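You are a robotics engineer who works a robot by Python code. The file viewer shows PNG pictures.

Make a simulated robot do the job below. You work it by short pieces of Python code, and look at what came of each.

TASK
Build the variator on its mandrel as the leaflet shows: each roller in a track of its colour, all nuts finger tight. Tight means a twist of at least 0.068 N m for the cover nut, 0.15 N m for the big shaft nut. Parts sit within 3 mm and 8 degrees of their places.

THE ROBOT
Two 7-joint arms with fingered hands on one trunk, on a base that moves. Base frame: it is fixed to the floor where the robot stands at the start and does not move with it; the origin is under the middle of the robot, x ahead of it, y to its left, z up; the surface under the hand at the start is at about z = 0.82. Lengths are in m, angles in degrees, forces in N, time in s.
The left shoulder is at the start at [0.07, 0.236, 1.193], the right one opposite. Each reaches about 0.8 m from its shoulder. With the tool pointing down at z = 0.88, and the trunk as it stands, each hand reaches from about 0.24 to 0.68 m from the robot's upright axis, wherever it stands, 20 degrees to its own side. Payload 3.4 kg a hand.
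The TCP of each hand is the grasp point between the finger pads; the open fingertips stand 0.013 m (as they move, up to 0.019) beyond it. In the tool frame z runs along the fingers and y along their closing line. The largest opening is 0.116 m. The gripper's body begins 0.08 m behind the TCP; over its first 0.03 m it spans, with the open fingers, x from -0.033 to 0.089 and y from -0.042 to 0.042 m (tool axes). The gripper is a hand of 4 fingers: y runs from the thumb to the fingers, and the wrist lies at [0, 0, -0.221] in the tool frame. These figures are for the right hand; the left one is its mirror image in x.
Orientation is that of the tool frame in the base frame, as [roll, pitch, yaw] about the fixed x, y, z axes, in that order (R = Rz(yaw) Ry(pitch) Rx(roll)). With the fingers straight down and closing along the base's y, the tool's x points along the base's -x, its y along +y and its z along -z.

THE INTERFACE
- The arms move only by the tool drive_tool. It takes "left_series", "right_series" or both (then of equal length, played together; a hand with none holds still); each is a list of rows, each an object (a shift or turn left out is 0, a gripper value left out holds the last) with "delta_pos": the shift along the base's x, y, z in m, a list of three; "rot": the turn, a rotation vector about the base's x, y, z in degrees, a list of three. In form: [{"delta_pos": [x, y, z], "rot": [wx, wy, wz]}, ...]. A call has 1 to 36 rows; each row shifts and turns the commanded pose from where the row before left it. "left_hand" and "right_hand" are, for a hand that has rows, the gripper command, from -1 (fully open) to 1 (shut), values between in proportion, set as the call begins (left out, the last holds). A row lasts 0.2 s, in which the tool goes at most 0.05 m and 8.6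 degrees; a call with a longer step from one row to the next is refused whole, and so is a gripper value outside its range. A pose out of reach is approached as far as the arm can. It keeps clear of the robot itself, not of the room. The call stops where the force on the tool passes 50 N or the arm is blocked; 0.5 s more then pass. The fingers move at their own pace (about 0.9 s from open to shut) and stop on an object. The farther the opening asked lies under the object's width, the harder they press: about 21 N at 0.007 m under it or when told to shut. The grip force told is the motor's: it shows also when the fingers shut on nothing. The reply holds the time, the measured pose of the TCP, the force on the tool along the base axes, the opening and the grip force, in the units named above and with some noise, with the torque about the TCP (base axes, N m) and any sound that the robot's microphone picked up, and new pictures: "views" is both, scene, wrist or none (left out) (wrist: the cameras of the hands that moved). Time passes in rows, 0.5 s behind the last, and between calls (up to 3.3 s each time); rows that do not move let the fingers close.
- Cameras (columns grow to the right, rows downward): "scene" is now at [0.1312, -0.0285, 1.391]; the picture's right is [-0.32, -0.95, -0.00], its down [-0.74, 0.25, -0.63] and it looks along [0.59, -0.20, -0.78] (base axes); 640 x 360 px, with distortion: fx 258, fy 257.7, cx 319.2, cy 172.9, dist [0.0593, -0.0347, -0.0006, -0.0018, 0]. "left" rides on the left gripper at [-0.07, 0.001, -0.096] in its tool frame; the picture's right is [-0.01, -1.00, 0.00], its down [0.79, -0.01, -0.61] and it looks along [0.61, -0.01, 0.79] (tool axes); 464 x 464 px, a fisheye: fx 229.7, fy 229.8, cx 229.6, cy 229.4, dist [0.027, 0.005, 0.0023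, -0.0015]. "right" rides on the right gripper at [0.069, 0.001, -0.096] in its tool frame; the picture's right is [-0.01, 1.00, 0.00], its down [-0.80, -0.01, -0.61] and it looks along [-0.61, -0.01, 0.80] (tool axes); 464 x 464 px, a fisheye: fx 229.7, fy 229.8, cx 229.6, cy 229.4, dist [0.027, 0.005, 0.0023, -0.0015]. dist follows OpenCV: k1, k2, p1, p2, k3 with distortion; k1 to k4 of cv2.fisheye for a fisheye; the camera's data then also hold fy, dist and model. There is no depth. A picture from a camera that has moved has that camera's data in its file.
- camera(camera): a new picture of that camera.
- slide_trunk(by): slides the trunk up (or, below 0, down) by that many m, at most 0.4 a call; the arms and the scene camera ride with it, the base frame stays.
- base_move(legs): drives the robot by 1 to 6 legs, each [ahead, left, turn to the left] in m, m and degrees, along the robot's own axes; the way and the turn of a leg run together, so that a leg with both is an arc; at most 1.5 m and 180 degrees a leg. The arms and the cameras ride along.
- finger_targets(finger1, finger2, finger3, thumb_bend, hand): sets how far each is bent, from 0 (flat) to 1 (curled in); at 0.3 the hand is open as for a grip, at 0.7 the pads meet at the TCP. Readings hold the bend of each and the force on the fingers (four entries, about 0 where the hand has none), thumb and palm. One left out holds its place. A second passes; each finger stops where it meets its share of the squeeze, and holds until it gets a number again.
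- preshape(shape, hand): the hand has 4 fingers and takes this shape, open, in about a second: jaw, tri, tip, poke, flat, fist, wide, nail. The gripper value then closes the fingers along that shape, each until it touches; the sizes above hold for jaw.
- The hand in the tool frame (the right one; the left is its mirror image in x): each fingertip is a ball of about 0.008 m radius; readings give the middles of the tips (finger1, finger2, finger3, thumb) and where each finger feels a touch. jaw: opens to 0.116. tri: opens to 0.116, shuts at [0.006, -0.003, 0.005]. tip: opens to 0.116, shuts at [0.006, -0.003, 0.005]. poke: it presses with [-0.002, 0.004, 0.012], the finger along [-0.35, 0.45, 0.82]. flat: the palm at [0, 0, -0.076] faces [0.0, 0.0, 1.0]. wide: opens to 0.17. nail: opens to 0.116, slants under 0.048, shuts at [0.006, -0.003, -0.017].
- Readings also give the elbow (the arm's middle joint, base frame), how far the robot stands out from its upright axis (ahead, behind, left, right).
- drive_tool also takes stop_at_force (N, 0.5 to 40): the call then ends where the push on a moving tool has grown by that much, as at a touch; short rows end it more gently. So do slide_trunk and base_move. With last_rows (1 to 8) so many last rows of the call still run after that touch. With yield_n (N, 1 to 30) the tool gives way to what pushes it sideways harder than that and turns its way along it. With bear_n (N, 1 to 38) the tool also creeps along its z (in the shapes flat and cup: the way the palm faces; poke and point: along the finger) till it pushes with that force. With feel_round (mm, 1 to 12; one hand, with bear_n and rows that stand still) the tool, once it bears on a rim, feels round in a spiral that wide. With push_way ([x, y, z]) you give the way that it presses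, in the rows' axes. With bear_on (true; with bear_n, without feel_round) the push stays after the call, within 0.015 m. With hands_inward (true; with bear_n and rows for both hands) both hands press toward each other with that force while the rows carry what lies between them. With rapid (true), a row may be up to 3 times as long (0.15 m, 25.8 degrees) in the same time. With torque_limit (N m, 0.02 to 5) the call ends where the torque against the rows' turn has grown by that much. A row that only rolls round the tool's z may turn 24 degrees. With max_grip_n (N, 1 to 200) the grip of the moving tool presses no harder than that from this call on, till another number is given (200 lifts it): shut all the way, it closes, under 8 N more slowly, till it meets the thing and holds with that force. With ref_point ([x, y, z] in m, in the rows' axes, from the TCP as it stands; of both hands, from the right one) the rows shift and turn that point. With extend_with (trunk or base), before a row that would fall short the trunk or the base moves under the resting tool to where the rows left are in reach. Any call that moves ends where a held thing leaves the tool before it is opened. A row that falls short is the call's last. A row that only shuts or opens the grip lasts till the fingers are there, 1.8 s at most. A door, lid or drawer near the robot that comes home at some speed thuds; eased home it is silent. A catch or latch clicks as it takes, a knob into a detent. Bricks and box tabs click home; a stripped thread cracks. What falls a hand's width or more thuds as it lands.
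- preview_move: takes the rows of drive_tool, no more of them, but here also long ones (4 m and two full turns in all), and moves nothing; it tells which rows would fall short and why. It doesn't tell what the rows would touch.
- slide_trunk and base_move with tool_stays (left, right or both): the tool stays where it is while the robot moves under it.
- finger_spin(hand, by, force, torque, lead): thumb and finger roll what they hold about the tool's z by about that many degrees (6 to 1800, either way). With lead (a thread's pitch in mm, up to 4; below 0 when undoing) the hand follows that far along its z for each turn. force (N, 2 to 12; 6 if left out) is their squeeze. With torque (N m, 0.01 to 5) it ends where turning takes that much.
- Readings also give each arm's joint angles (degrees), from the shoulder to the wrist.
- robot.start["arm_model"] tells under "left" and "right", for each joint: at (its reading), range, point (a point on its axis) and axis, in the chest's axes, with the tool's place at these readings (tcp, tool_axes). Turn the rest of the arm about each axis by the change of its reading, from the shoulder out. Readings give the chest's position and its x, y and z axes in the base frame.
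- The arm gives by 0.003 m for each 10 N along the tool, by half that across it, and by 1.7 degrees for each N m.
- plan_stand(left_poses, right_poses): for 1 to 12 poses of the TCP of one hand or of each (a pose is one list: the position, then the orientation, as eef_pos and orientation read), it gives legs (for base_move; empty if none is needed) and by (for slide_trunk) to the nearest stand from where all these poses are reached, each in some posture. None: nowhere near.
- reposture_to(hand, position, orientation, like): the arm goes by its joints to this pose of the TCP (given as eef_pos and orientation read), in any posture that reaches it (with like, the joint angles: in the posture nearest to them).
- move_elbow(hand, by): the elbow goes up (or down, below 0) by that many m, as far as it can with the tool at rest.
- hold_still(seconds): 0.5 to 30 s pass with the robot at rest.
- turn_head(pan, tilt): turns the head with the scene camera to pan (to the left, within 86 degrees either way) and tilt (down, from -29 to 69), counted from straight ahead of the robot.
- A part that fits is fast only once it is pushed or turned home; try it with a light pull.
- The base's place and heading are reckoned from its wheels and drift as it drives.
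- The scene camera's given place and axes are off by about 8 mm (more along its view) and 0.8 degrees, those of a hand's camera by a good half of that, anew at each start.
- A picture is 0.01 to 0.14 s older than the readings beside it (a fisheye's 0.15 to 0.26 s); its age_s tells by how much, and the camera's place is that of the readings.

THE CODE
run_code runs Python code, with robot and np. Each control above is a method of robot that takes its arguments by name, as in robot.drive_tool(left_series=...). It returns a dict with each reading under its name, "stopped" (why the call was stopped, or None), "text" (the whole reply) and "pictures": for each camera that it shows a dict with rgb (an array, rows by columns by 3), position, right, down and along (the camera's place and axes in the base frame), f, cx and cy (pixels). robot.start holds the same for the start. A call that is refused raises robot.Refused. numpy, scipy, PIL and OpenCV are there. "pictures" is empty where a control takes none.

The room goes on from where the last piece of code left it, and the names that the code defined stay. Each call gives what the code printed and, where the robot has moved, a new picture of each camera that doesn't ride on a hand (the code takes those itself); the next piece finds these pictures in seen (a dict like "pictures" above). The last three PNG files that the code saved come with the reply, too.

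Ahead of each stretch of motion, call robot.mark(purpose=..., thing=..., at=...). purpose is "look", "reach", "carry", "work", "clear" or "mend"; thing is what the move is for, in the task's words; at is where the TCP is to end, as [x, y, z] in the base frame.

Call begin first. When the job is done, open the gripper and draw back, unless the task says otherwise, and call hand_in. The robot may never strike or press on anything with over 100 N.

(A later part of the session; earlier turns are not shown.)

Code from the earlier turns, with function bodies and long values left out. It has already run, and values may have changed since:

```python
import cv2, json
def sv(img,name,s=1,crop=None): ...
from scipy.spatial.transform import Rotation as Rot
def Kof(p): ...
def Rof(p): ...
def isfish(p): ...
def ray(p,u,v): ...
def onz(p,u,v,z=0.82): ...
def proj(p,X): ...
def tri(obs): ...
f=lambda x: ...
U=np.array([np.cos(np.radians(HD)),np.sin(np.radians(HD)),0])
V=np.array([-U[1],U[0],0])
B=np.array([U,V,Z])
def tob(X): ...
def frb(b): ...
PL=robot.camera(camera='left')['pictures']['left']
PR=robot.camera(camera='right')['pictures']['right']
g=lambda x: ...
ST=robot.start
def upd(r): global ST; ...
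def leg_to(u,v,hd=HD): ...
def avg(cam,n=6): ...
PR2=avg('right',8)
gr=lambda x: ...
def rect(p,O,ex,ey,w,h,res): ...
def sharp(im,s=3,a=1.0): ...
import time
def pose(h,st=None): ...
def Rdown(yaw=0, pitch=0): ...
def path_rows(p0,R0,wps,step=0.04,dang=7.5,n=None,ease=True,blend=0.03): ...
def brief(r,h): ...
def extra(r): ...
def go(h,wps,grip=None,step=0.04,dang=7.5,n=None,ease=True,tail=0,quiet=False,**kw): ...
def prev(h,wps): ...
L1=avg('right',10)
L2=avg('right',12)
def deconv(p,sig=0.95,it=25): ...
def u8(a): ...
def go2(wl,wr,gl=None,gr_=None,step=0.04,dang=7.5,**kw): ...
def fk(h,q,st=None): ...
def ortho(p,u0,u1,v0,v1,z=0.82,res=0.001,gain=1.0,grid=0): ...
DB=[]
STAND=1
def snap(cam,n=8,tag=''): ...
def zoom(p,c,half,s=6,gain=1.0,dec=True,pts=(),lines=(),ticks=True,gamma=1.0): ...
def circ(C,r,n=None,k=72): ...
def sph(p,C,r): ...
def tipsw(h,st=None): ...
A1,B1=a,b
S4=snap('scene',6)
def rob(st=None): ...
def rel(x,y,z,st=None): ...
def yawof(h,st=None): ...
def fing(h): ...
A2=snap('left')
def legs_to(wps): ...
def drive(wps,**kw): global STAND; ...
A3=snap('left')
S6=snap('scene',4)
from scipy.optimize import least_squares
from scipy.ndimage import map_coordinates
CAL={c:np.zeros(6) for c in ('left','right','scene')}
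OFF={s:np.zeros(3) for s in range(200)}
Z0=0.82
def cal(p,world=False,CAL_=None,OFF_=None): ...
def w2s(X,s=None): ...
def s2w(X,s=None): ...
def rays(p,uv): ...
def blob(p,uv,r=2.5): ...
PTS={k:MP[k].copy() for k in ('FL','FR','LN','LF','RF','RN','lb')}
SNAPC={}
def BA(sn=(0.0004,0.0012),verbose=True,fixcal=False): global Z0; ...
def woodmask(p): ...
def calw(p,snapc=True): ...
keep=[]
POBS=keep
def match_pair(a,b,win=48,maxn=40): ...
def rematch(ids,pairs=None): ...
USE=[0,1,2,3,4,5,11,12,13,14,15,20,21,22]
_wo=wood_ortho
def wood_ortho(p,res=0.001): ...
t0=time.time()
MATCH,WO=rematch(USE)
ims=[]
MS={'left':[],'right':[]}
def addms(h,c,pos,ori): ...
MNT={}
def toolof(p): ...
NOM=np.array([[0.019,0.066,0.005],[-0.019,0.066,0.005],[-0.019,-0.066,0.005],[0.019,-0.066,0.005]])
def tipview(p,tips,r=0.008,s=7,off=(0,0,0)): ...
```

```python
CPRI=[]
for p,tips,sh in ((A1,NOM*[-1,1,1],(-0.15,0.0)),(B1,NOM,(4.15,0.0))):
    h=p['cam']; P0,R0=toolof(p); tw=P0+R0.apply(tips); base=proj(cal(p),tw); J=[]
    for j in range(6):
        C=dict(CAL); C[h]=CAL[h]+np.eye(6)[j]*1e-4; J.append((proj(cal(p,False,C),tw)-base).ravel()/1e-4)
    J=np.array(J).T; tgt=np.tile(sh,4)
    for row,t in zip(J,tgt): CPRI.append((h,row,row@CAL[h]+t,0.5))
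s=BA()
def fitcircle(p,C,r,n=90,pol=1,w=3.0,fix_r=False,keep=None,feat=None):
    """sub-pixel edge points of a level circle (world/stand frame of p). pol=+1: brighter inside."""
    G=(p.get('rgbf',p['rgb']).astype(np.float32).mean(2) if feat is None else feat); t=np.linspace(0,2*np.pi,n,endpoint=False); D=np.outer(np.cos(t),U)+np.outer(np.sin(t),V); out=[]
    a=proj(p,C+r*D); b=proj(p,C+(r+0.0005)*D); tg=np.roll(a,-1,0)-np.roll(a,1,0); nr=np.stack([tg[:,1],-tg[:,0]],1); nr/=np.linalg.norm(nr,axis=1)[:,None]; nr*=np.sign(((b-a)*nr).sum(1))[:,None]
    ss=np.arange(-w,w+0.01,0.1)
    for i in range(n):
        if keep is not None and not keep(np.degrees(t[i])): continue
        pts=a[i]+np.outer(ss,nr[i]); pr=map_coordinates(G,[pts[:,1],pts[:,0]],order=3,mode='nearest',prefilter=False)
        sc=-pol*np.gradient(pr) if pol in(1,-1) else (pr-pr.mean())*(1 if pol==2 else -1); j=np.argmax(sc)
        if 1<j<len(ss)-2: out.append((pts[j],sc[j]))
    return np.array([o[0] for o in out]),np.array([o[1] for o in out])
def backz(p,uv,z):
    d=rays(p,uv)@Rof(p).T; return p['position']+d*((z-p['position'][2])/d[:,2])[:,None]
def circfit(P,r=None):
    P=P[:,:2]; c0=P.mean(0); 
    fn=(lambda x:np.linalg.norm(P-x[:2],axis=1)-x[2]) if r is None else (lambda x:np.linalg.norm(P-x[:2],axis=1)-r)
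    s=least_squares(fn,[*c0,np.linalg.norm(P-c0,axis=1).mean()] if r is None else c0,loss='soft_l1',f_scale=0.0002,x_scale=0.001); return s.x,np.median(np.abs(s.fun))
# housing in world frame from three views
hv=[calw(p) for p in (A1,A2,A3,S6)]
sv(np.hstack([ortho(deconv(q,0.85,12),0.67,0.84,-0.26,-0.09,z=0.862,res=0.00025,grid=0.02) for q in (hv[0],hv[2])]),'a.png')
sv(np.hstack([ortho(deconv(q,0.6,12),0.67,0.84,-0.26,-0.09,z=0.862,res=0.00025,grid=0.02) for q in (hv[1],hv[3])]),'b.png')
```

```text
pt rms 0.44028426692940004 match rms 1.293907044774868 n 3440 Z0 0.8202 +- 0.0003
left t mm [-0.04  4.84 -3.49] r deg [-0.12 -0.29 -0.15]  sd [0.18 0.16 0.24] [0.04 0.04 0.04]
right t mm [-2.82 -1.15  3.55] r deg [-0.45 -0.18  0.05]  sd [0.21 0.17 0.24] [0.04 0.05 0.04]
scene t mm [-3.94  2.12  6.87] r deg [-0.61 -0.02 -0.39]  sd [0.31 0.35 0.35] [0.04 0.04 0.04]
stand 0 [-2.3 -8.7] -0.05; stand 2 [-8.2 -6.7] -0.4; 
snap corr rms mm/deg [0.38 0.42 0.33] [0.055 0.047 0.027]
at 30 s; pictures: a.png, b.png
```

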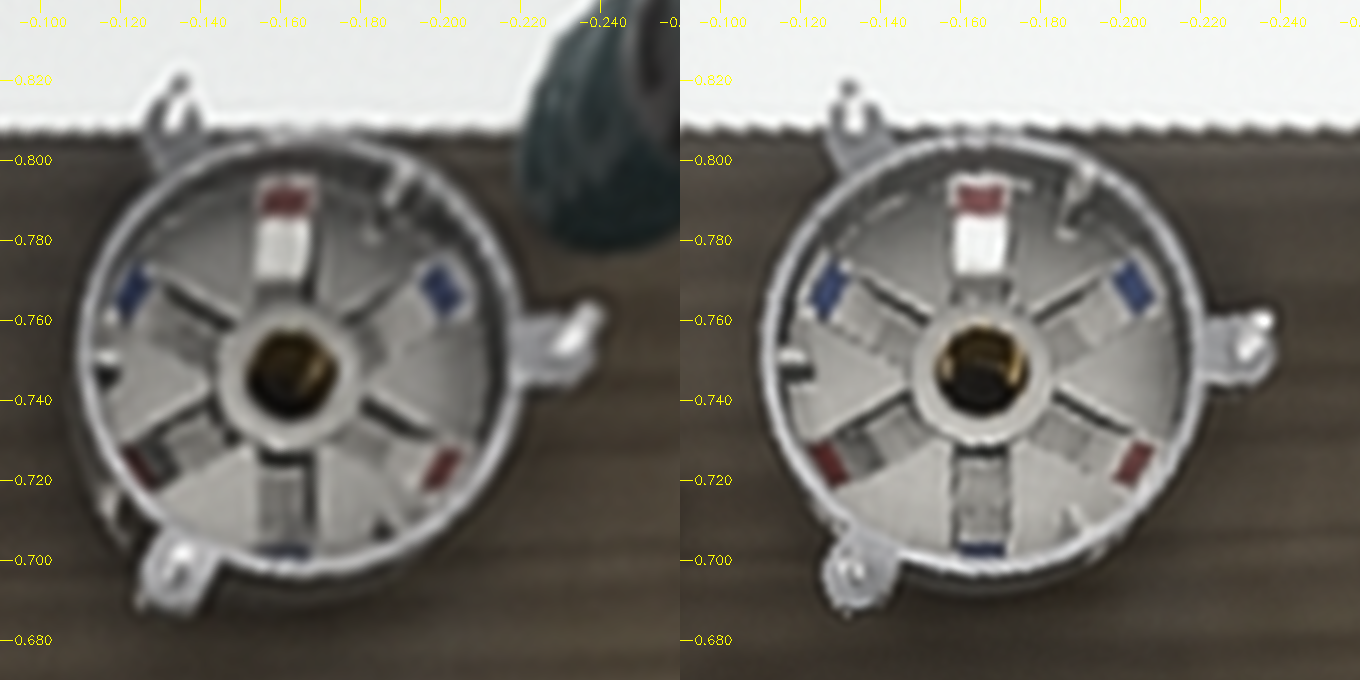

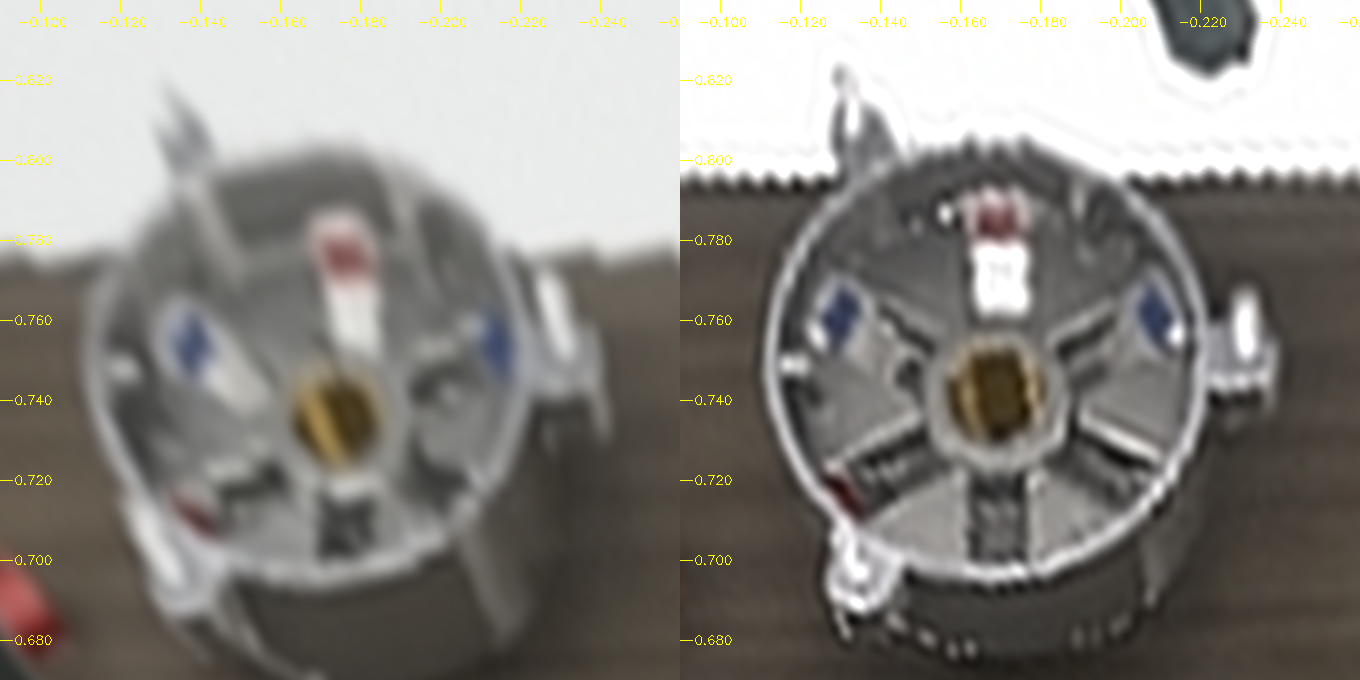

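```python
def tp(h):
    """true tool pose in the world frame (bench coordinates), from the hand camera's pose"""
    c=robot.camera(camera=h)['pictures'][h]; c['cam']=h; P,R=toolof(c)
    return tob(s2w(P)),Rot.from_rotvec([0,0,OFF[STAND][2]])*R
def yaw_(R):
    y=tob(R.as_matrix()[:,1]); return np.degrees(np.arctan2(-y[0],y[1]))
def tilt_(R): return np.degrees(tob(R.as_matrix()[:,2])[:2])
def rows_to(h,wps,step=0.04,dang=7.5,n=None,ease=True):
    b,R=tp(h); Ri=Rot.from_rotvec([0,0,-OFF[STAND][2]])
    return path_rows(w2s(frb(b)),Ri*R,[(w2s(frb(p)),None if Q is None else Ri*Q) for p,Q in wps],step,dang,n,ease)
def rep(h,r=None):
    r=r or ST; b,R=tp(h)
    print('%s t=%.1f at %s yaw %.1f tilt %s F %s M %s w %.4f g %.1f j %s%s'%(h,r['t'],b,yaw_(R),np.round(tilt_(R),1),np.round(tob(r[h+'_contact_force']),1),np.round(tob(r[h+'_moment']),2),r[h+'_width'],r[h+'_gripper_force'],np.round(r[h+'_joint angles']).astype(int),' STOP: %s'%r['stopped'] if r['stopped'] else ''))
def mv(h,wps,grip=None,step=0.04,dang=7.5,n=None,ease=True,tail=0,**kw):
    rows=rows_to(h,wps,step,dang,n,ease)+[{'delta_pos':[0,0,0]}]*tail
    while rows:
        a={h+'_series':rows[:36]}; rows=rows[36:]
        if grip is not None: a[h+'_hand']=grip
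        r=upd(robot.drive_tool(**a,**kw))
        if r['stopped']: break
    rep(h,r); extra(r); return r
def mv2(wl,wr,gl=None,gr_=None,step=0.04,dang=7.5,**kw):
    n=max(len(rows_to('left',wl,step,dang)),len(rows_to('right',wr,step,dang)))
    a=rows_to('left',wl,step,dang,n); b=rows_to('right',wr,step,dang,n)
    while a:
        k={'left_series':a[:36],'right_series':b[:36]}; a=a[36:]; b=b[36:]
        if gl is not None: k['left_hand']=gl
        if gr_ is not None: k['right_hand']=gr_
        r=upd(robot.drive_tool(**k,**kw))
        if r['stopped']: break
    rep('left',r); rep('right',r); extra(r); return r
def pv(h,wps,step=0.04):
    r=robot.preview_move(**{h+'_series':rows_to(h,wps,step,8.0)[:36]}); print('preview',h,':',' / '.join(l for l in r['text'].split('\n') if 'fingertips' not in l)); return r
def mark(purpose,thing,b): robot.mark(purpose=purpose,thing=thing,at=[float(x) for x in w2s(frb(b))])
def look(h,tag='',n=6): return calw(snap(h,n,tag))
def top(q,c,half,z,res=None,gain=1.0,grid=0.01,over=(),sig=0.85,gamma=1.0):
    res=res or half/350; d=deconv(q,sig if q['cam']!='scene' else 0.55,12)
    if gamma!=1: d['rgbf']=255*np.clip(d['rgbf']/255,0,1)**gamma
    im=ortho(d,c[0]-half,c[0]+half,c[1]-half,c[1]+half,z,res,gain,grid)
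    for L in over:
        col=(0,255,0)
        if isinstance(L,tuple): L,col=L
        L=np.atleast_2d(L)
        if L.shape[1]==3:   # 3D bench points: project along the camera's rays on to the plane
            o=tob(q['position']); L=o+(L-o)*((z-o[2])/(L[:,2]-o[2]))[:,None]
        P=np.stack([(c[1]+half-L[:,1])/res,(c[0]+half-L[:,0])/res],1); P=np.round(P*16).astype(np.int32)
        if len(P)==1: cv2.circle(im,(int(P[0,0]),int(P[0,1])),32,col,-1,cv2.LINE_AA,4)
        else: cv2.polylines(im,[P],False,col,1,cv2.LINE_AA,4)
    return im
def ring(c,r,z=None,k=60):
    t=np.linspace(0,2*np.pi,k+1); return np.stack([c[0]+r*np.cos(t),c[1]+r*np.sin(t),np.full(k+1,c[2] if z is None else z)],1)
def pol(c,r,a,z=None): return np.array([c[0]+r*np.cos(np.radians(a)),c[1]+r*np.sin(np.radians(a)),c[2] if z is None else z])
HC=np.array([0.7515,-0.1655,0.862])
rep('left'); rep('right')
pv('left',[([HC[0],HC[1],0.93],Rdown(167.8)),([HC[0],HC[1],0.855],None),([HC[0],HC[1],0.99],None),([0.62,-0.25,0.99],Rdown(180)),([0.514,-0.48,0.99],Rdown(197.5)),([0.514,-0.48,0.88],None)])
mark('reach','variator housing',[HC[0],HC[1],0.855])
r=mv('left',[([HC[0],HC[1],0.905],Rdown(167.8))])
q=look('left','over housing'); sv(np.hstack([top(q,HC,0.09,0.862,over=[ring(HC,0.0555)]+[pol(HC,0.066,a)[None] for a in (30,150,270)],grid=0.02),cv2.resize(q['rgb'][::-1,::-1],(700,700))]),'a.png')
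```

```text
left t=30.0 at [ 0.7076 -0.1673  1.032 ] yaw 166.1 tilt [-0.1  0.1] F [ 0.1 -0.3  0.1] M [-0.01  0.04  0.02] w 0.1288 g 0.1 j [107  62 -98 112 -80  93 152]
right t=30.0 at [ 0.2906 -0.6412  1.0607] yaw 19.6 tilt [ 0.1 -0.2] F [0.1 0.8 0.2] M [-0.01  0.02  0.  ] w 0.0099 g 0.0 j [-44  73  70 141 -78 115  83]
preview left : left hand would fall short: row 18, 19, 20, 21, 22, 23 (row 18: the arm would meet the robot's body; short by 0.035 m and 3.0 degrees; another posture of the arm reaches the last pose; with extend_with the robot looks for a place from which the rows are in reach)
left t=31.5 at [ 0.7517 -0.1656  0.9062] yaw 167.5 tilt [-0.1  0.1] F [ 0.2 -0.   0.2] M [0. 0. 0.] w 0.1288 g 0.2 j [  92   58 -104  101  -91   78  147]
  >> left joints allow a turn about the tool's z of: [310.0, -20.0]
at 31 s; pictures: scene, a.png
```

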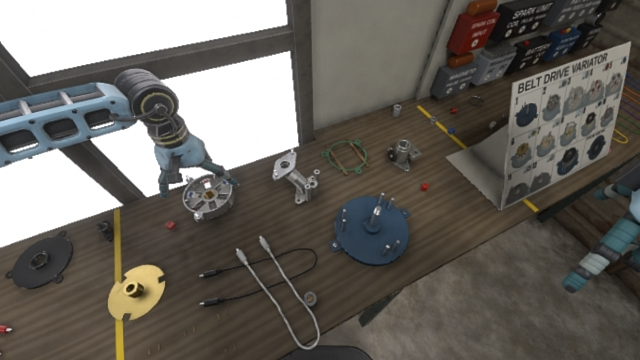

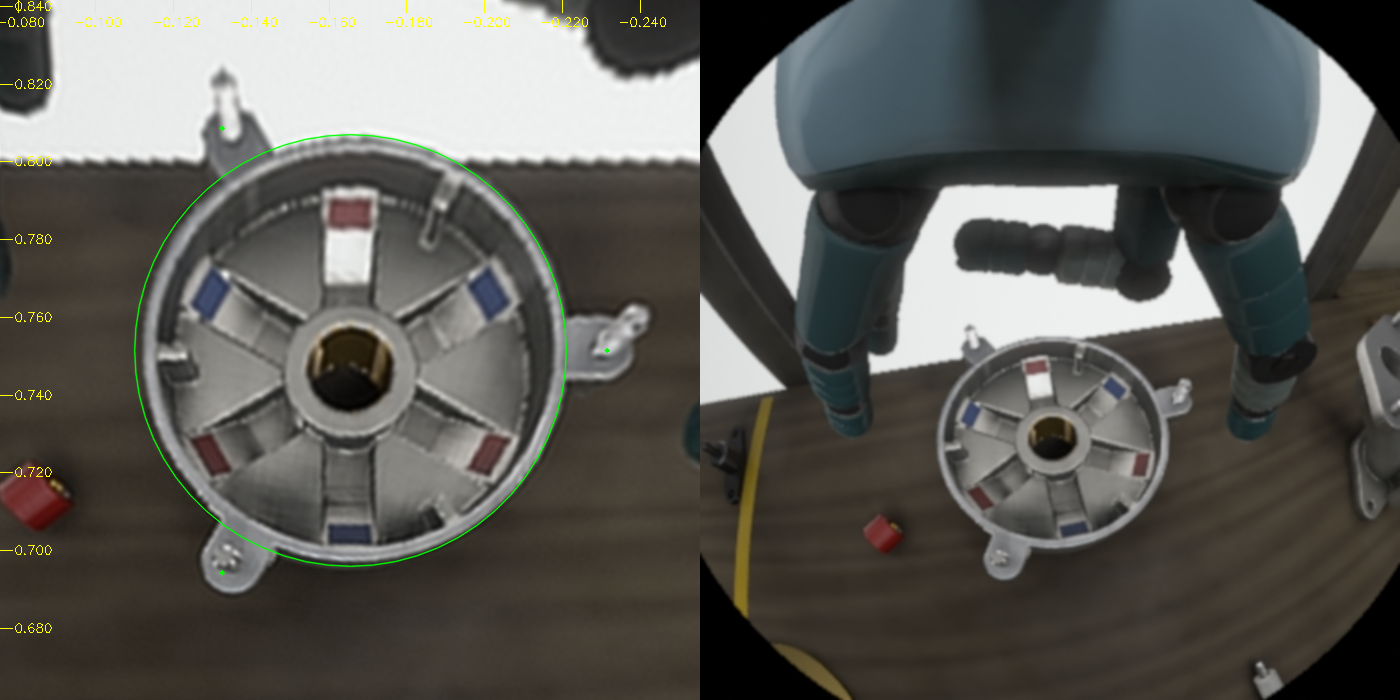

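```python
MC=np.mean([tob(PTS[k]) for k in ('FL','FR','LN','LF','RF','RN')],0); print(MC)
for k in ('FL','FR','LN','LF','RF','RN'): d=tob(PTS[k])-MC; print(k,np.round(np.hypot(*d[:2]),4),np.round(np.degrees(np.arctan2(d[1],d[0])),1))
for yw in (197.5,77.5):
    pv('left',[([HC[0],HC[1],0.97],None),([0.60,-0.25,0.99],Rdown((167.5+yw)/2)),([MC[0],MC[1],0.99],Rdown(yw)),([MC[0],MC[1],0.88],None)])
pv('left',[([HC[0],HC[1],0.97],None),([0.60,-0.25,0.99],Rdown(120)),([MC[0],MC[1]+0.05,0.99],Rdown(77.5)),([MC[0],MC[1]+0.05,0.88],None)])
print(ST['left_elbow'],ST['chest position'])
```

```text
[ 0.5143 -0.4808  0.8784]
FL 0.067 169.8
FR 0.0672 -169.5
LN 0.0671 70.4
LF 0.0673 49.5
RF 0.0671 -49.3
RN 0.0669 -70.8
preview left : left hand would fall short: row 6, 7, 12, 13, 14, 15, 16 (row 6: joint 3, 7 at its end (1 is at the shoulder); short by 0.01 m and 1.0 degrees; another posture of the arm reaches the last pose; with extend_with the robot looks for a place from which the rows are in reach)
preview left : every row is in reach
preview left : every row is in reach
[0.6298, -0.0483, 1.195] [0.1543, -0.2411, 1.1939]
at 31 s; pictures: scene
```

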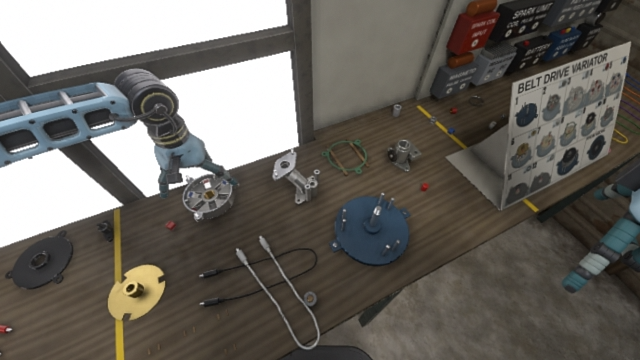

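```python
HC=np.array([0.7517,-0.1660,0.862])
r=mv('left',[([HC[0],HC[1],0.8555],Rdown(167.8))],step=0.025)
r=upd(robot.finger_targets(finger1=0.5,finger3=0.5,thumb_bend=0.5,hand='left')); fing('left'); rep('left'); extra(r)
q=look('left','housing gripped'); sv(np.hstack([top(q,HC,0.09,0.862,over=[ring(HC,0.0545)]+[pol(HC,0.066,a)[None] for a in (30,150,270)],grid=0.02),cv2.resize(q['rgb'][::-1,::-1],(700,700))]),'a.png')
```

```text
left t=32.7 at [ 0.7526 -0.1664  0.8562] yaw 168.0 tilt [-0.1  0.2] F [ 0.7 -0.4 -0.4] M [-0.03 -0.01 -0.01] w 0.1288 g 0.1 j [  88   56 -107   98  -94   71  147]
  >> left joints allow a turn about the tool's z of: [320.0, -20.0]
left fingers w 0.0967 bend [0.25, 1.0, 0.38, 0.4] tips [[-0.019, 0.0705, 0.0023], [0.0192, -0.0206, -0.0403], [0.0188, -0.0545, 0.0075], [-0.018, -0.0414, 0.0071]] ff [10.5, 0.1, 0.0, 0.0, 12.1, 0.0]
left t=34.3 at [ 0.7521 -0.1661  0.8562] yaw 168.1 tilt [-0.1 -0. ] F [-0.1  1.2  0.1] M [-0.01 -0.02  0.03] w 0.0967 g 11.9 j [  88   56 -107   98  -94   71  147]
at 34 s; pictures: scene, a.png
```

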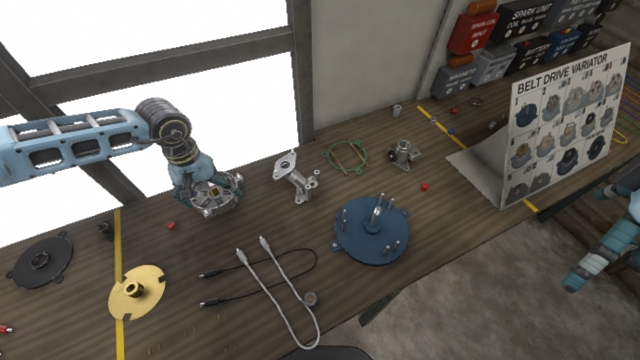

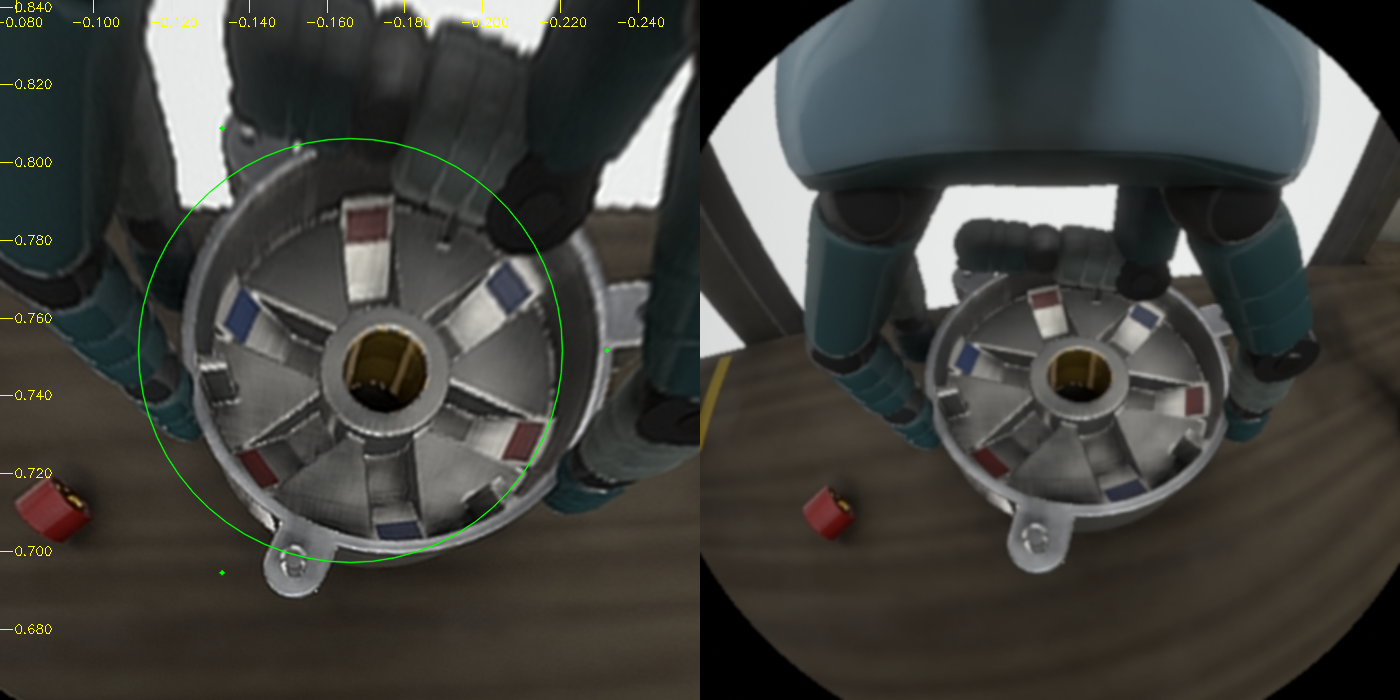

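```python
r=upd(robot.finger_targets(finger3=0.55,hand='left')); fing('left'); rep('left'); extra(r)
print(r['text'])
q=look('left','housing gripped'); sv(np.hstack([top(q,HC+[0,-0.01,0],0.09,0.862,over=[ring(HC,0.0545)],grid=0.02),cv2.resize(q['rgb'][::-1,::-1],(700,700))]),'a.png')
```

```text
left fingers w 0.0965 bend [0.22, 1.0, 0.45, 0.41] tips [[-0.0191, 0.0734, 0.0011], [0.0192, -0.0206, -0.0403], [0.0185, -0.044, 0.0079], [-0.018, -0.0381, 0.0067]] ff [12.9, 0.1, 5.0, 0.0, 9.5, 0.0]
left t=35.6 at [ 0.7521 -0.1662  0.856 ] yaw 168.1 tilt [-0.   0.1] F [-0.3  1.1 -0.2] M [ 0.05 -0.06  0.  ] w 0.0965 g 13.8 j [  88   56 -107   98  -94   71  147]
t: 35.6
left_eef_pos: [0.6929, -0.3417, 0.8557]
left_orientation: [-179.8, 0.1, -26.0]
left_contact_force: [0.0, 1.1, -0.2]
left_mean force: [-0.1, 1.02, 0.23]
left_moment: [0.03, -0.07, 0.0]
left_width: 0.0965
left_gripper_force: 13.8
left_shape: fingers
left_bend: [0.22, 1.0, 0.45, 0.41]
left_finger forces: [12.9, 0.1, 5.0, 0.0, 9.5, 0.0]
left_fingertips: [[-0.0191, 0.0734, 0.0011], [0.0192, -0.0206, -0.0403], [0.0185, -0.044, 0.0079], [-0.018, -0.0381, 0.0067]]
left_touch: [[-0.0167, 0.0664, -0.0045], -, [0.0176, -0.0377, 0.0082], [-0.0163, -0.0343, 0.0075]]
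left_joint angles: [87.5, 55.6, -107.3, 97.7, -94.3, 71.2, 147.4]
left_elbow: [0.6293, -0.0596, 1.1782]
right_eef_pos: [0.1284, -0.6885, 1.0607]
right_orientation: [-179.8, 0.1, -174.5]
right_contact_force: [0.1, -0.5, -0.1]
right_mean force: [0.11, 0.04, 0.06]
right_moment: [0.02, -0.02, 0.03]
right_width: 0.0099
right_gripper_force: 0.0
right_shape: fingers
right_bend: [0.85, 0.0, 0.12, 0.56]
right_finger forces: [0.0, 0.1, 0.0, 0.0, 0.1, 0.0]
right_fingertips: [[0.019, -0.013, -0.0147], [-0.0191, 0.0915, -0.0105], [-0.0187, -0.0825, -0.0039], [0.0183, -0.0283, 0.0043]]
right_joint angles: [-43.8, 72.6, 70.1, 141.2, -78.6, 115.0, 82.9]
right_elbow: [-0.1443, -0.6506, 1.1469]
trunk travel left (down, up): [-0.701, 0.239]
robot x, y, heading: [0.1551, -0.2415, -40.5]
stands out: [0.528, 0.263, 0.517, 0.573]
chest position: [0.1531, -0.2406, 1.1946]
chest axes: [[0.7619, -0.6477, -0.0019], [0.6477, 0.7619, 0.0], [0.0014, -0.0013, 1.0]]
head pan, tilt: [0.1, 51.9]
at 36 s; pictures: scene, a.png
```

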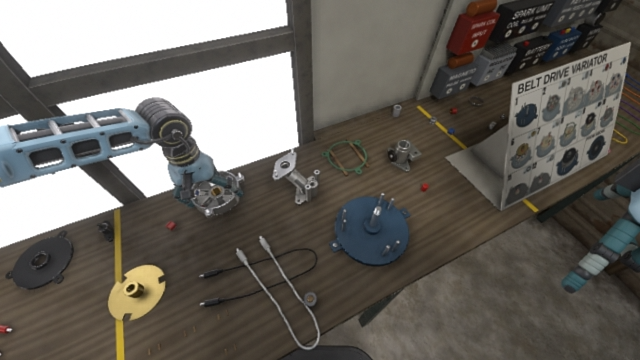

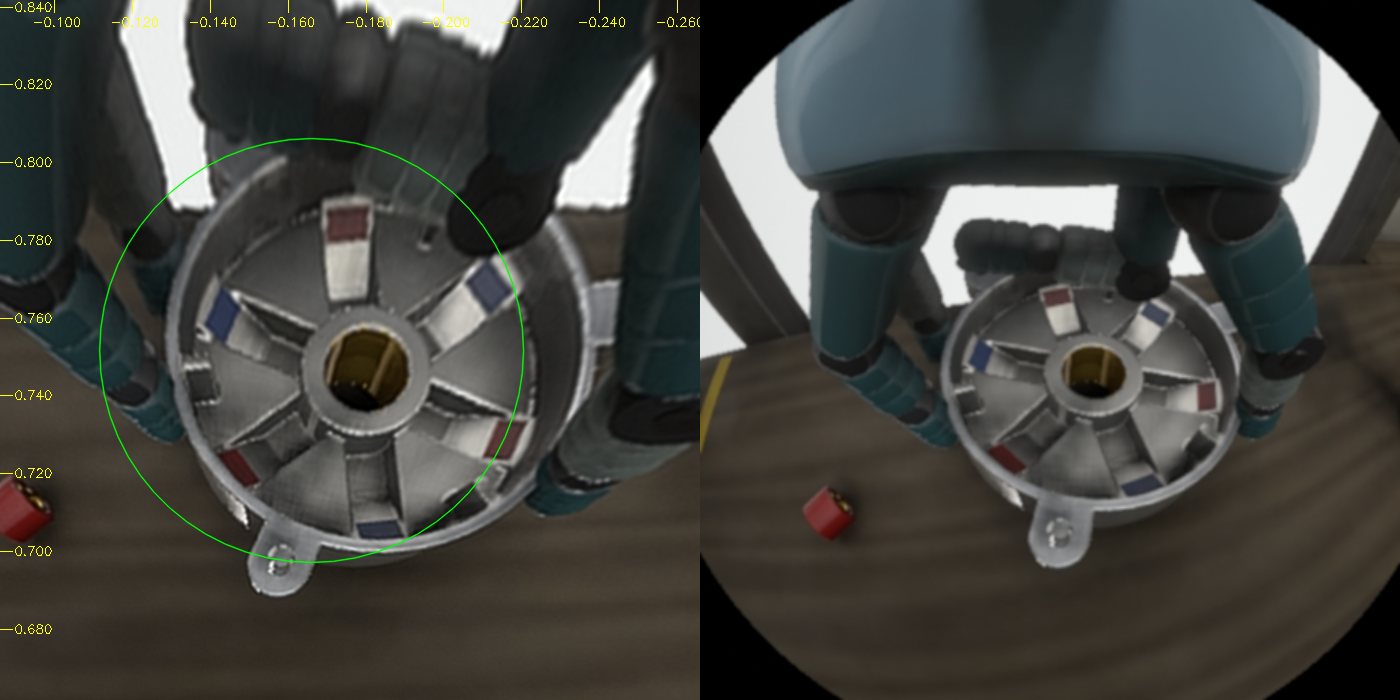

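```python
from scipy.ndimage import spline_filter
def arc(c,r,a0,a1,z,n=None):
    n=n or max(6,int(abs(a1-a0)/360*2*np.pi*r/0.002)); t=np.radians(np.linspace(a0,a1,n)); return np.stack([c[0]+r*np.cos(t),c[1]+r*np.sin(t),np.full(n,z)],1)
def seg(a,b,n=6): return np.linspace(np.array(a,float),np.array(b,float),n)
def rz(P,a): a=np.radians(a); return np.asarray(P)@np.array([[np.cos(a),np.sin(a),0],[-np.sin(a),np.cos(a),0],[0,0,1]])
def place(P,x):
    """x=(u,v,z,yaw deg,tilt about u deg,tilt about v deg) -> bench points"""
    R=Rot.from_rotvec(np.radians([x[4],x[5],0])).as_matrix(); return rz(P,x[3])@R.T+np.asarray(x[:3])
def pj(q,Pb): return proj(q,np.atleast_2d(Pb)@B)
def feat(q,kind='rgb'):
    key='f_'+kind; p=DB[q['id']]
    if key not in p:
        im=deconv(p,0.85 if p['cam']!='scene' else 0.5,6)['rgbf']; im=np.sqrt(np.clip(im,0,None)+8)*10
        p[key]=[spline_filter(im[...,c].astype(np.float64)) for c in range(3)]
    return p[key]
def edges(q,curves,w,thr=2.0):
    F=feat(q); ss=np.arange(-w-0.6,w+0.61,0.15); out=[]
    for ci,Pb in enumerate(curves):
        a=pj(q,Pb); tg=np.gradient(a,axis=0); nr=np.stack([tg[:,1],-tg[:,0]],1); nr/=np.maximum(np.linalg.norm(nr,axis=1),1e-9)[:,None]
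        pts=a[:,None]+ss[None,:,None]*nr[:,None]; pr=np.stack([map_coordinates(c,[pts[...,1],pts[...,0]],order=3,prefilter=False,mode='nearest') for c in F],-1)
        gm=np.linalg.norm(np.gradient(pr,0.15,axis=1),axis=-1)/np.sqrt(3)
        pk=np.zeros_like(gm,bool); pk[:,1:-1]=(gm[:,1:-1]>gm[:,:-2])&(gm[:,1:-1]>=gm[:,2:])
        sc=gm*pk*np.exp(-0.5*(ss/(0.6*w))**2); j=sc.argmax(1); ii=np.arange(len(a)); ok=(gm[ii,j]>thr)&(sc[ii,j]>0)
        out.append((ok,pts[ii,j],nr,np.minimum(gm[ii,j]/10,1)))
    return out
def efit(views,model,x0,free,ws=(3,2,1.5,1.2),vis=None,prior=None,verbose=True):
    """model(x)-> list of bench-frame curves; free: indices"""
    x=np.array(x0,float); free=list(free); sc=np.array([0.001 if abs(x[i])<1.5 and i not in(3,4,5) else 1.0 for i in free])
    for w in ws:
        cur=model(x); E=[edges(q,cur,w) for q in views]
        if vis: E=[[(ok&vis(q,ci,c),a,b,g_) for ci,((ok,a,b,g_),c) in enumerate(zip(e,cur))] for q,e in zip(views,E)]
        def res(y):
            xx=x.copy(); xx[free]=y; cur=model(xx); allp=np.concatenate(cur); r=[]
            for q,e in zip(views,E):
                a=pj(q,allp); ok=np.concatenate([t[0] for t in e]); pt=np.concatenate([t[1] for t in e]); nr=np.concatenate([t[2] for t in e]); g_=np.concatenate([t[3] for t in e])
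                r.append((((a-pt)*nr).sum(1)*g_)[ok])
            if prior: r.append(np.array([0.3*(xx[i]-v)/s_ for i,(v,s_) in prior.items()]))
            return np.concatenate(r)
        s=least_squares(res,x[free],x_scale=sc,loss='cauchy',f_scale=0.3,diff_step=None); x[free]=s.x
    if verbose:
        try: sd=np.sqrt(np.diag(np.linalg.inv(s.jac.T@s.jac)))*0.3*2
        except Exception: sd=np.zeros(len(free))
        print('fit',np.round(x,4).tolist(),'n',len(s.fun),'med px %.2f'%np.median(np.abs(s.fun)),'sd',np.round(sd/sc,2).tolist())
    return x
def hmodel(x):
    ro,ri,rh,zh,rb,re,we=x[6:13] if len(x)>6 else HP
    L=[arc((0,0),ro,a+11,a+109,0) for a in (30,150,270)]+[arc((0,0),ri,0,360,0,120),arc((0,0),rh,0,360,zh,50),arc((0,0),rb,0,360,zh,36)]
    for a in (30,150,270): L.append(rz(np.vstack([seg((0.056,-we,0),(re-0.002,-we,0),5),arc((re,0),we,-90,90,0,14),seg((re-0.002,we,0),(0.056,we,0),5)]),a))
    return [place(P,x) for P in L]
def show(q,curves,s=None,gain=1.0,margin=14,size=900,pts=(),gamma=1.0,box=None):
    L=[pj(q,c) for c in curves]; A_=np.concatenate(L) if box is None else pj(q,box); c=(A_.max(0)+A_.min(0))/2; hf=(A_.max(0)-A_.min(0)).max()/2+margin
    return cv2.resize(zoom(q,c,hf,size/(2*hf),gain,lines=L,pts=[pj(q,t)[0] for t in pts],gamma=gamma),(size,size))
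for p in DB[23:]: print(p['id'],p['tag'])
vs=[calw(DB[23]),calw(A3),calw(A1)]
xh=efit(vs,hmodel,[0.7517,-0.166,0.862,0,0,0,0.0545,0.0515,0.0172,-0.013,0.011,0.066,0.008],[0,1,2,3,6,7,8,9,10,11,12]); HP=xh[6:13].copy()
sv(np.hstack([show(vs[0],hmodel(xh)),show(vs[1],hmodel(xh))]),'a.png')
```

```text
23 over housing
24 housing gripped
25 housing gripped
Traceback (most recent call last):
  File "code34", line 56, in <module>
    xh=efit(vs,hmodel,[0.7517,-0.166,0.862,0,0,0,0.0545,0.0515,0.0172,-0.013,0.011,0.066,0.008],[0,1,2,3,6,7,8,9,10,11,12]); HP=xh[6:13].copy()
  File "code34", line 40, in efit
    s=least_squares(res,x[free],x_scale=sc,loss='cauchy',f_scale=0.3,diff_step=None); x[free]=s.x
  File "code34", line 37, in res
    r.append((((a-pt)*nr).sum(1)*g_)[ok])
                ~^~~
ValueError: operands could not be broadcast together with shapes (425,2) (416,2)
at 36 s; pictures: none, as the robot has not moved
```

```python
def hmodel(x):
    ro,ri,rh,zh,rb,re,we=x[6:13] if len(x)>6 else HP
    L=[arc((0,0),ro,a+11,a+109,0,40) for a in (30,150,270)]+[arc((0,0),ri,0,360,0,120),arc((0,0),rh,0,360,zh,50),arc((0,0),rb,0,360,zh,36)]
    for a in (30,150,270): L.append(rz(np.vstack([seg((0.056,-we,0),(re-0.002,-we,0),5),arc((re,0),we,-90,90,0,14),seg((re-0.002,we,0),(0.056,we,0),5)]),a))
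    return [place(P,x) for P in L]
xh=efit(vs,hmodel,[0.7517,-0.166,0.862,0,0,0,0.0545,0.0515,0.0172,-0.013,0.011,0.066,0.008],[0,1,2,3,6,7,8,9,10,11,12]); HP=xh[6:13].copy()
sv(np.hstack([show(vs[0],hmodel(xh)),show(vs[1],hmodel(xh))]),'a.png')
q=calw(DB[25])
xg=efit([q],hmodel,[0.7535,-0.1835,0.862,5,0,0],[0,1,2,3,4,5],ws=(6,4,3,2,1.5))
sv(show(q,hmodel(xg),size=1000),'b.png')
```

```text
fit [0.7544, -0.1669, 0.8562, 0.2806, 0.0, 0.0, 0.0568, 0.0528, 0.0191, -0.0134, 0.012, 0.0654, 0.0084] n 1186 med px 0.30 sd [0.21, 0.08, 0.45, 0.1, 0.15, 0.15, 0.14, 0.33, 0.13, 0.26, 0.12]
fit [0.7566, -0.1844, 0.8594, 5.9766, -0.6323, -0.4526] n 346 med px 0.32 sd [0.07, 0.07, 0.16, 0.1, 0.18, 0.29]
at 36 s; pictures: a.png, b.png
```

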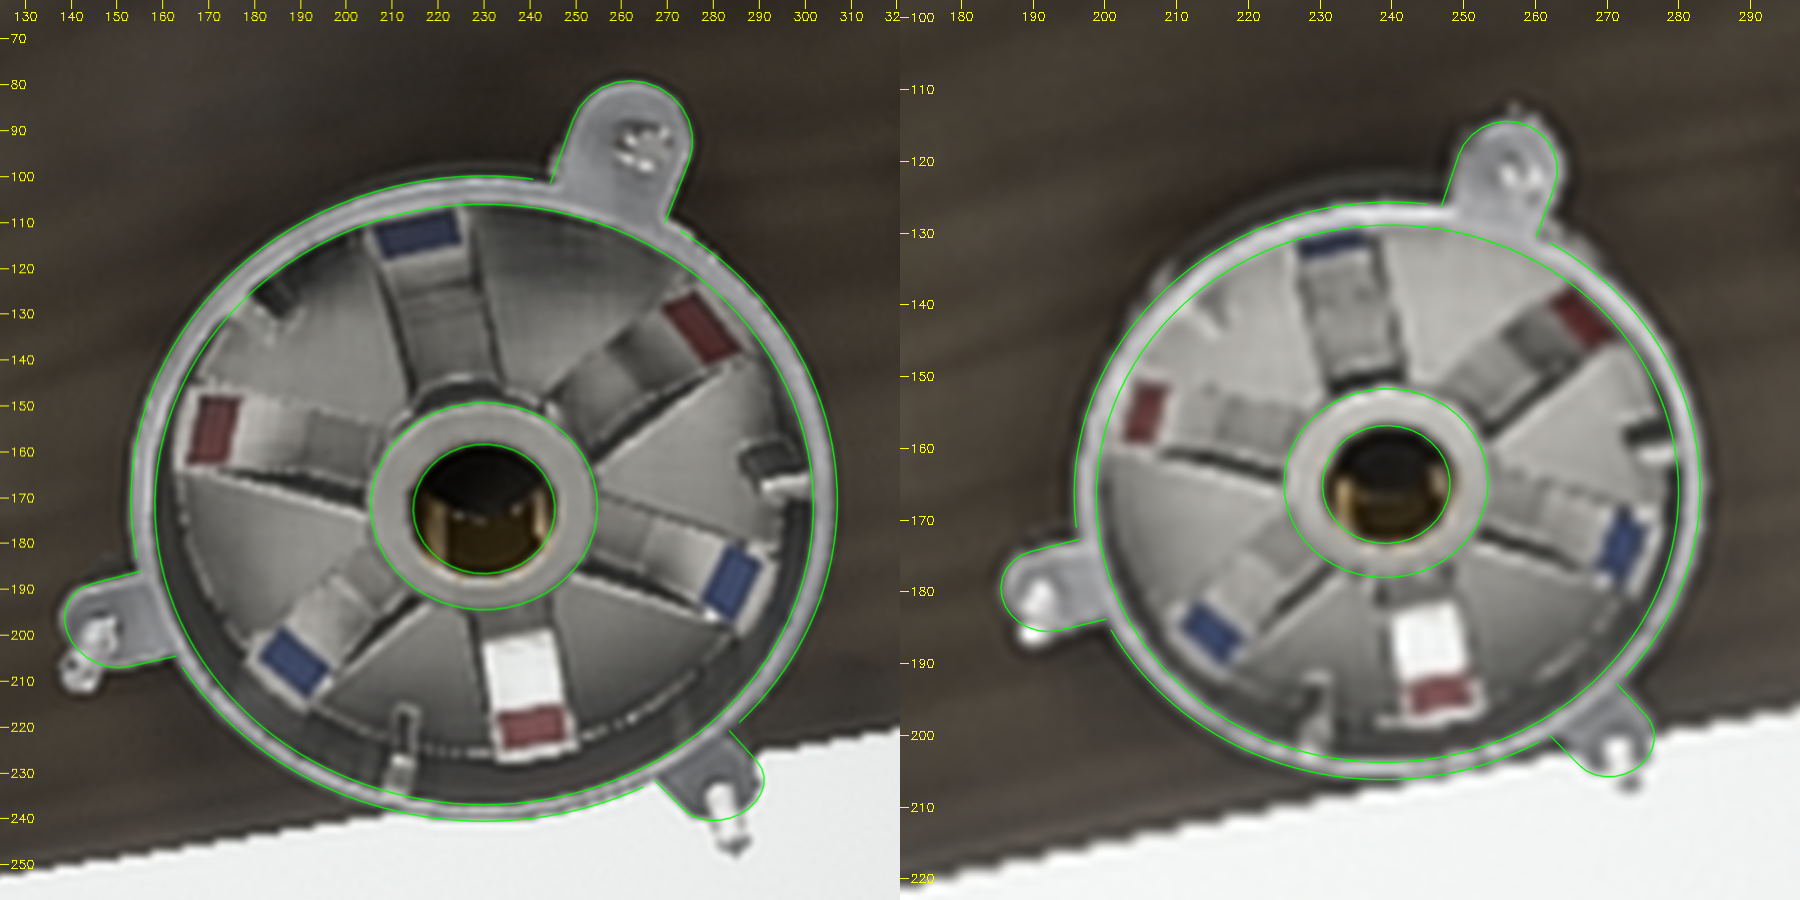

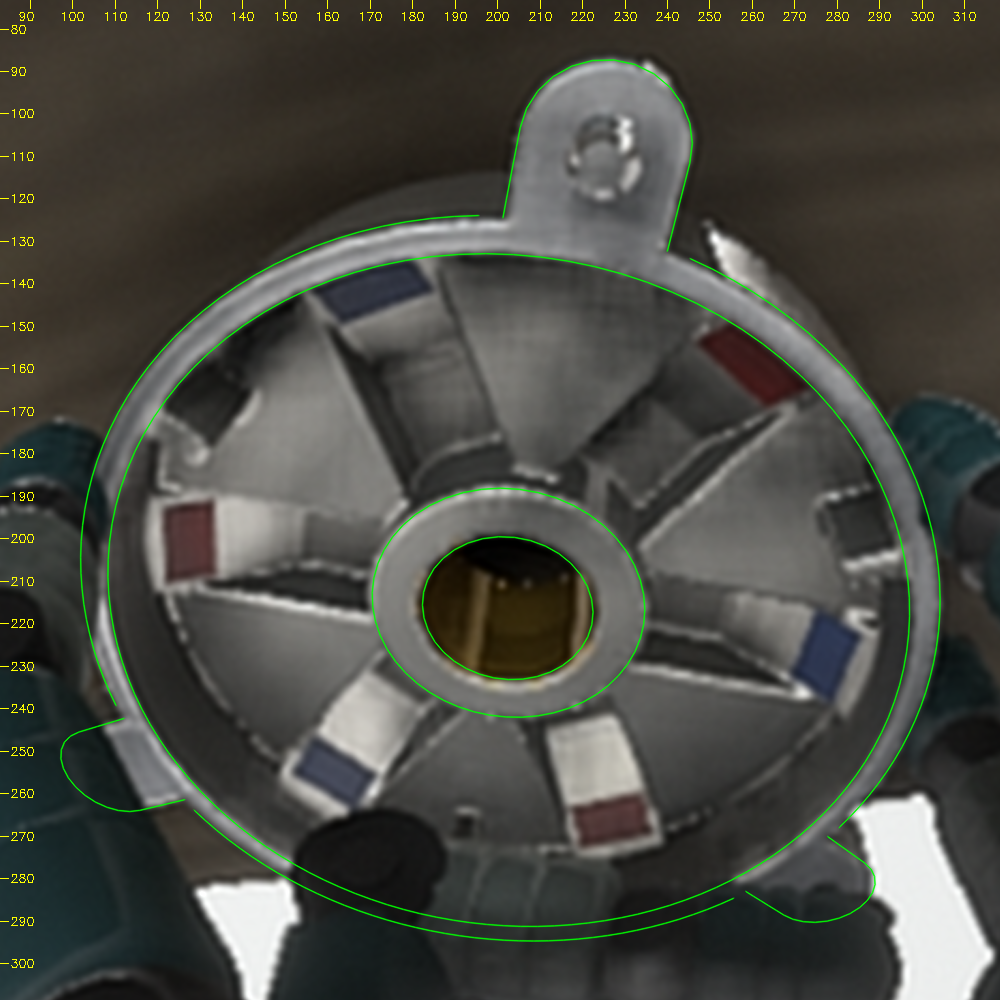

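```python
vs=[calw(DB[23]),calw(A3),calw(A1),calw(DB[17]),calw(S6),calw(S4)]
xh=efit(vs,hmodel,[0.7517,-0.166,0.861,0,0,0,0.055,0.0515,0.0185,-0.013,0.0115,0.065,0.0082],[0,1,2,3,6,7,8,9,10,11,12],ws=(2,1.5,1.2,1.0)); HP=xh[6:13].copy()
xg=efit([q],hmodel,xg,[0,1,2,3,4,5],ws=(5,4,3,2,1.5))
sv(np.hstack([show(vs[3],hmodel(xh),size=600),show(vs[4],hmodel(xh),size=600),show(q,hmodel(xg),size=600)]),'a.png')
mark('carry','variator housing',[MC[0],MC[1],0.88])
b,R=tp('left')
r=mv('left',[([b[0]-0.002,b[1],0.875],None),([b[0]-0.02,b[1],0.93],None)],step=0.018); fing('left')
q=look('left','housing lifted'); b2,R2=tp('left')
xg2=efit([q],hmodel,xg+np.r_[b2-b,0,0,0],[0,1,2,3,4,5],ws=(6,4,3,2,1.5)); print(xg[:3]-b,xg2[:3]-b2)
sv(show(q,hmodel(xg2),size=900),'b.png')
```

```text
fit [0.7533, -0.1662, 0.8589, 0.2626, 0.0, 0.0, 0.0565, 0.0521, 0.0191, -0.0132, 0.0116, 0.065, 0.0084] n 2349 med px 0.25 sd [0.1, 0.06, 0.16, 0.09, 0.07, 0.08, 0.12, 0.23, 0.12, 0.24, 0.11]
fit [0.7563, -0.1843, 0.8604, 5.938, -0.2264, 0.0791] n 343 med px 0.41 sd [0.07, 0.09, 0.18, 0.1, 0.17, 0.29]
left t=36.8 at [ 0.7462 -0.1672  0.8822] yaw 168.1 tilt [-0.1 -0. ] F [ 0.7  0.3 -0.6] M [ 0.02  0.06 -0.02] w 0.0606 g 0.0 j [  90   57 -105  101  -93   75  148] STOP: stopped in row 4 (left hand): the held thing left the tool; the commanded pose is now the measured one
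  >> left joints allow a turn about the tool's z of: [320.0, -20.0]
  >> stopped in row 4 (left hand): the held thing left the tool; the commanded pose is now the measured one
left fingers w 0.0606 bend [0.4, 1.0, 0.52, 0.6] tips [[-0.0192, 0.0497, 0.0071], [0.0192, -0.0206, -0.0403], [0.0186, -0.0341, 0.008], [-0.0175, -0.0247, 0.0061]] ff [0.0, 0.0, 0.0, 0.0, 0.0, 0.1]
fit [0.7516, -0.1856, 0.8841, 5.5162, -1.9353, 1.8139] n 228 med px 0.27 sd [0.16, 0.14, 0.35, 0.36, 0.35, 0.41]
[ 0.0042 -0.0181  0.0044] [ 0.0054 -0.0184  0.002 ]
at 37 s; pictures: scene, a.png, b.png
```

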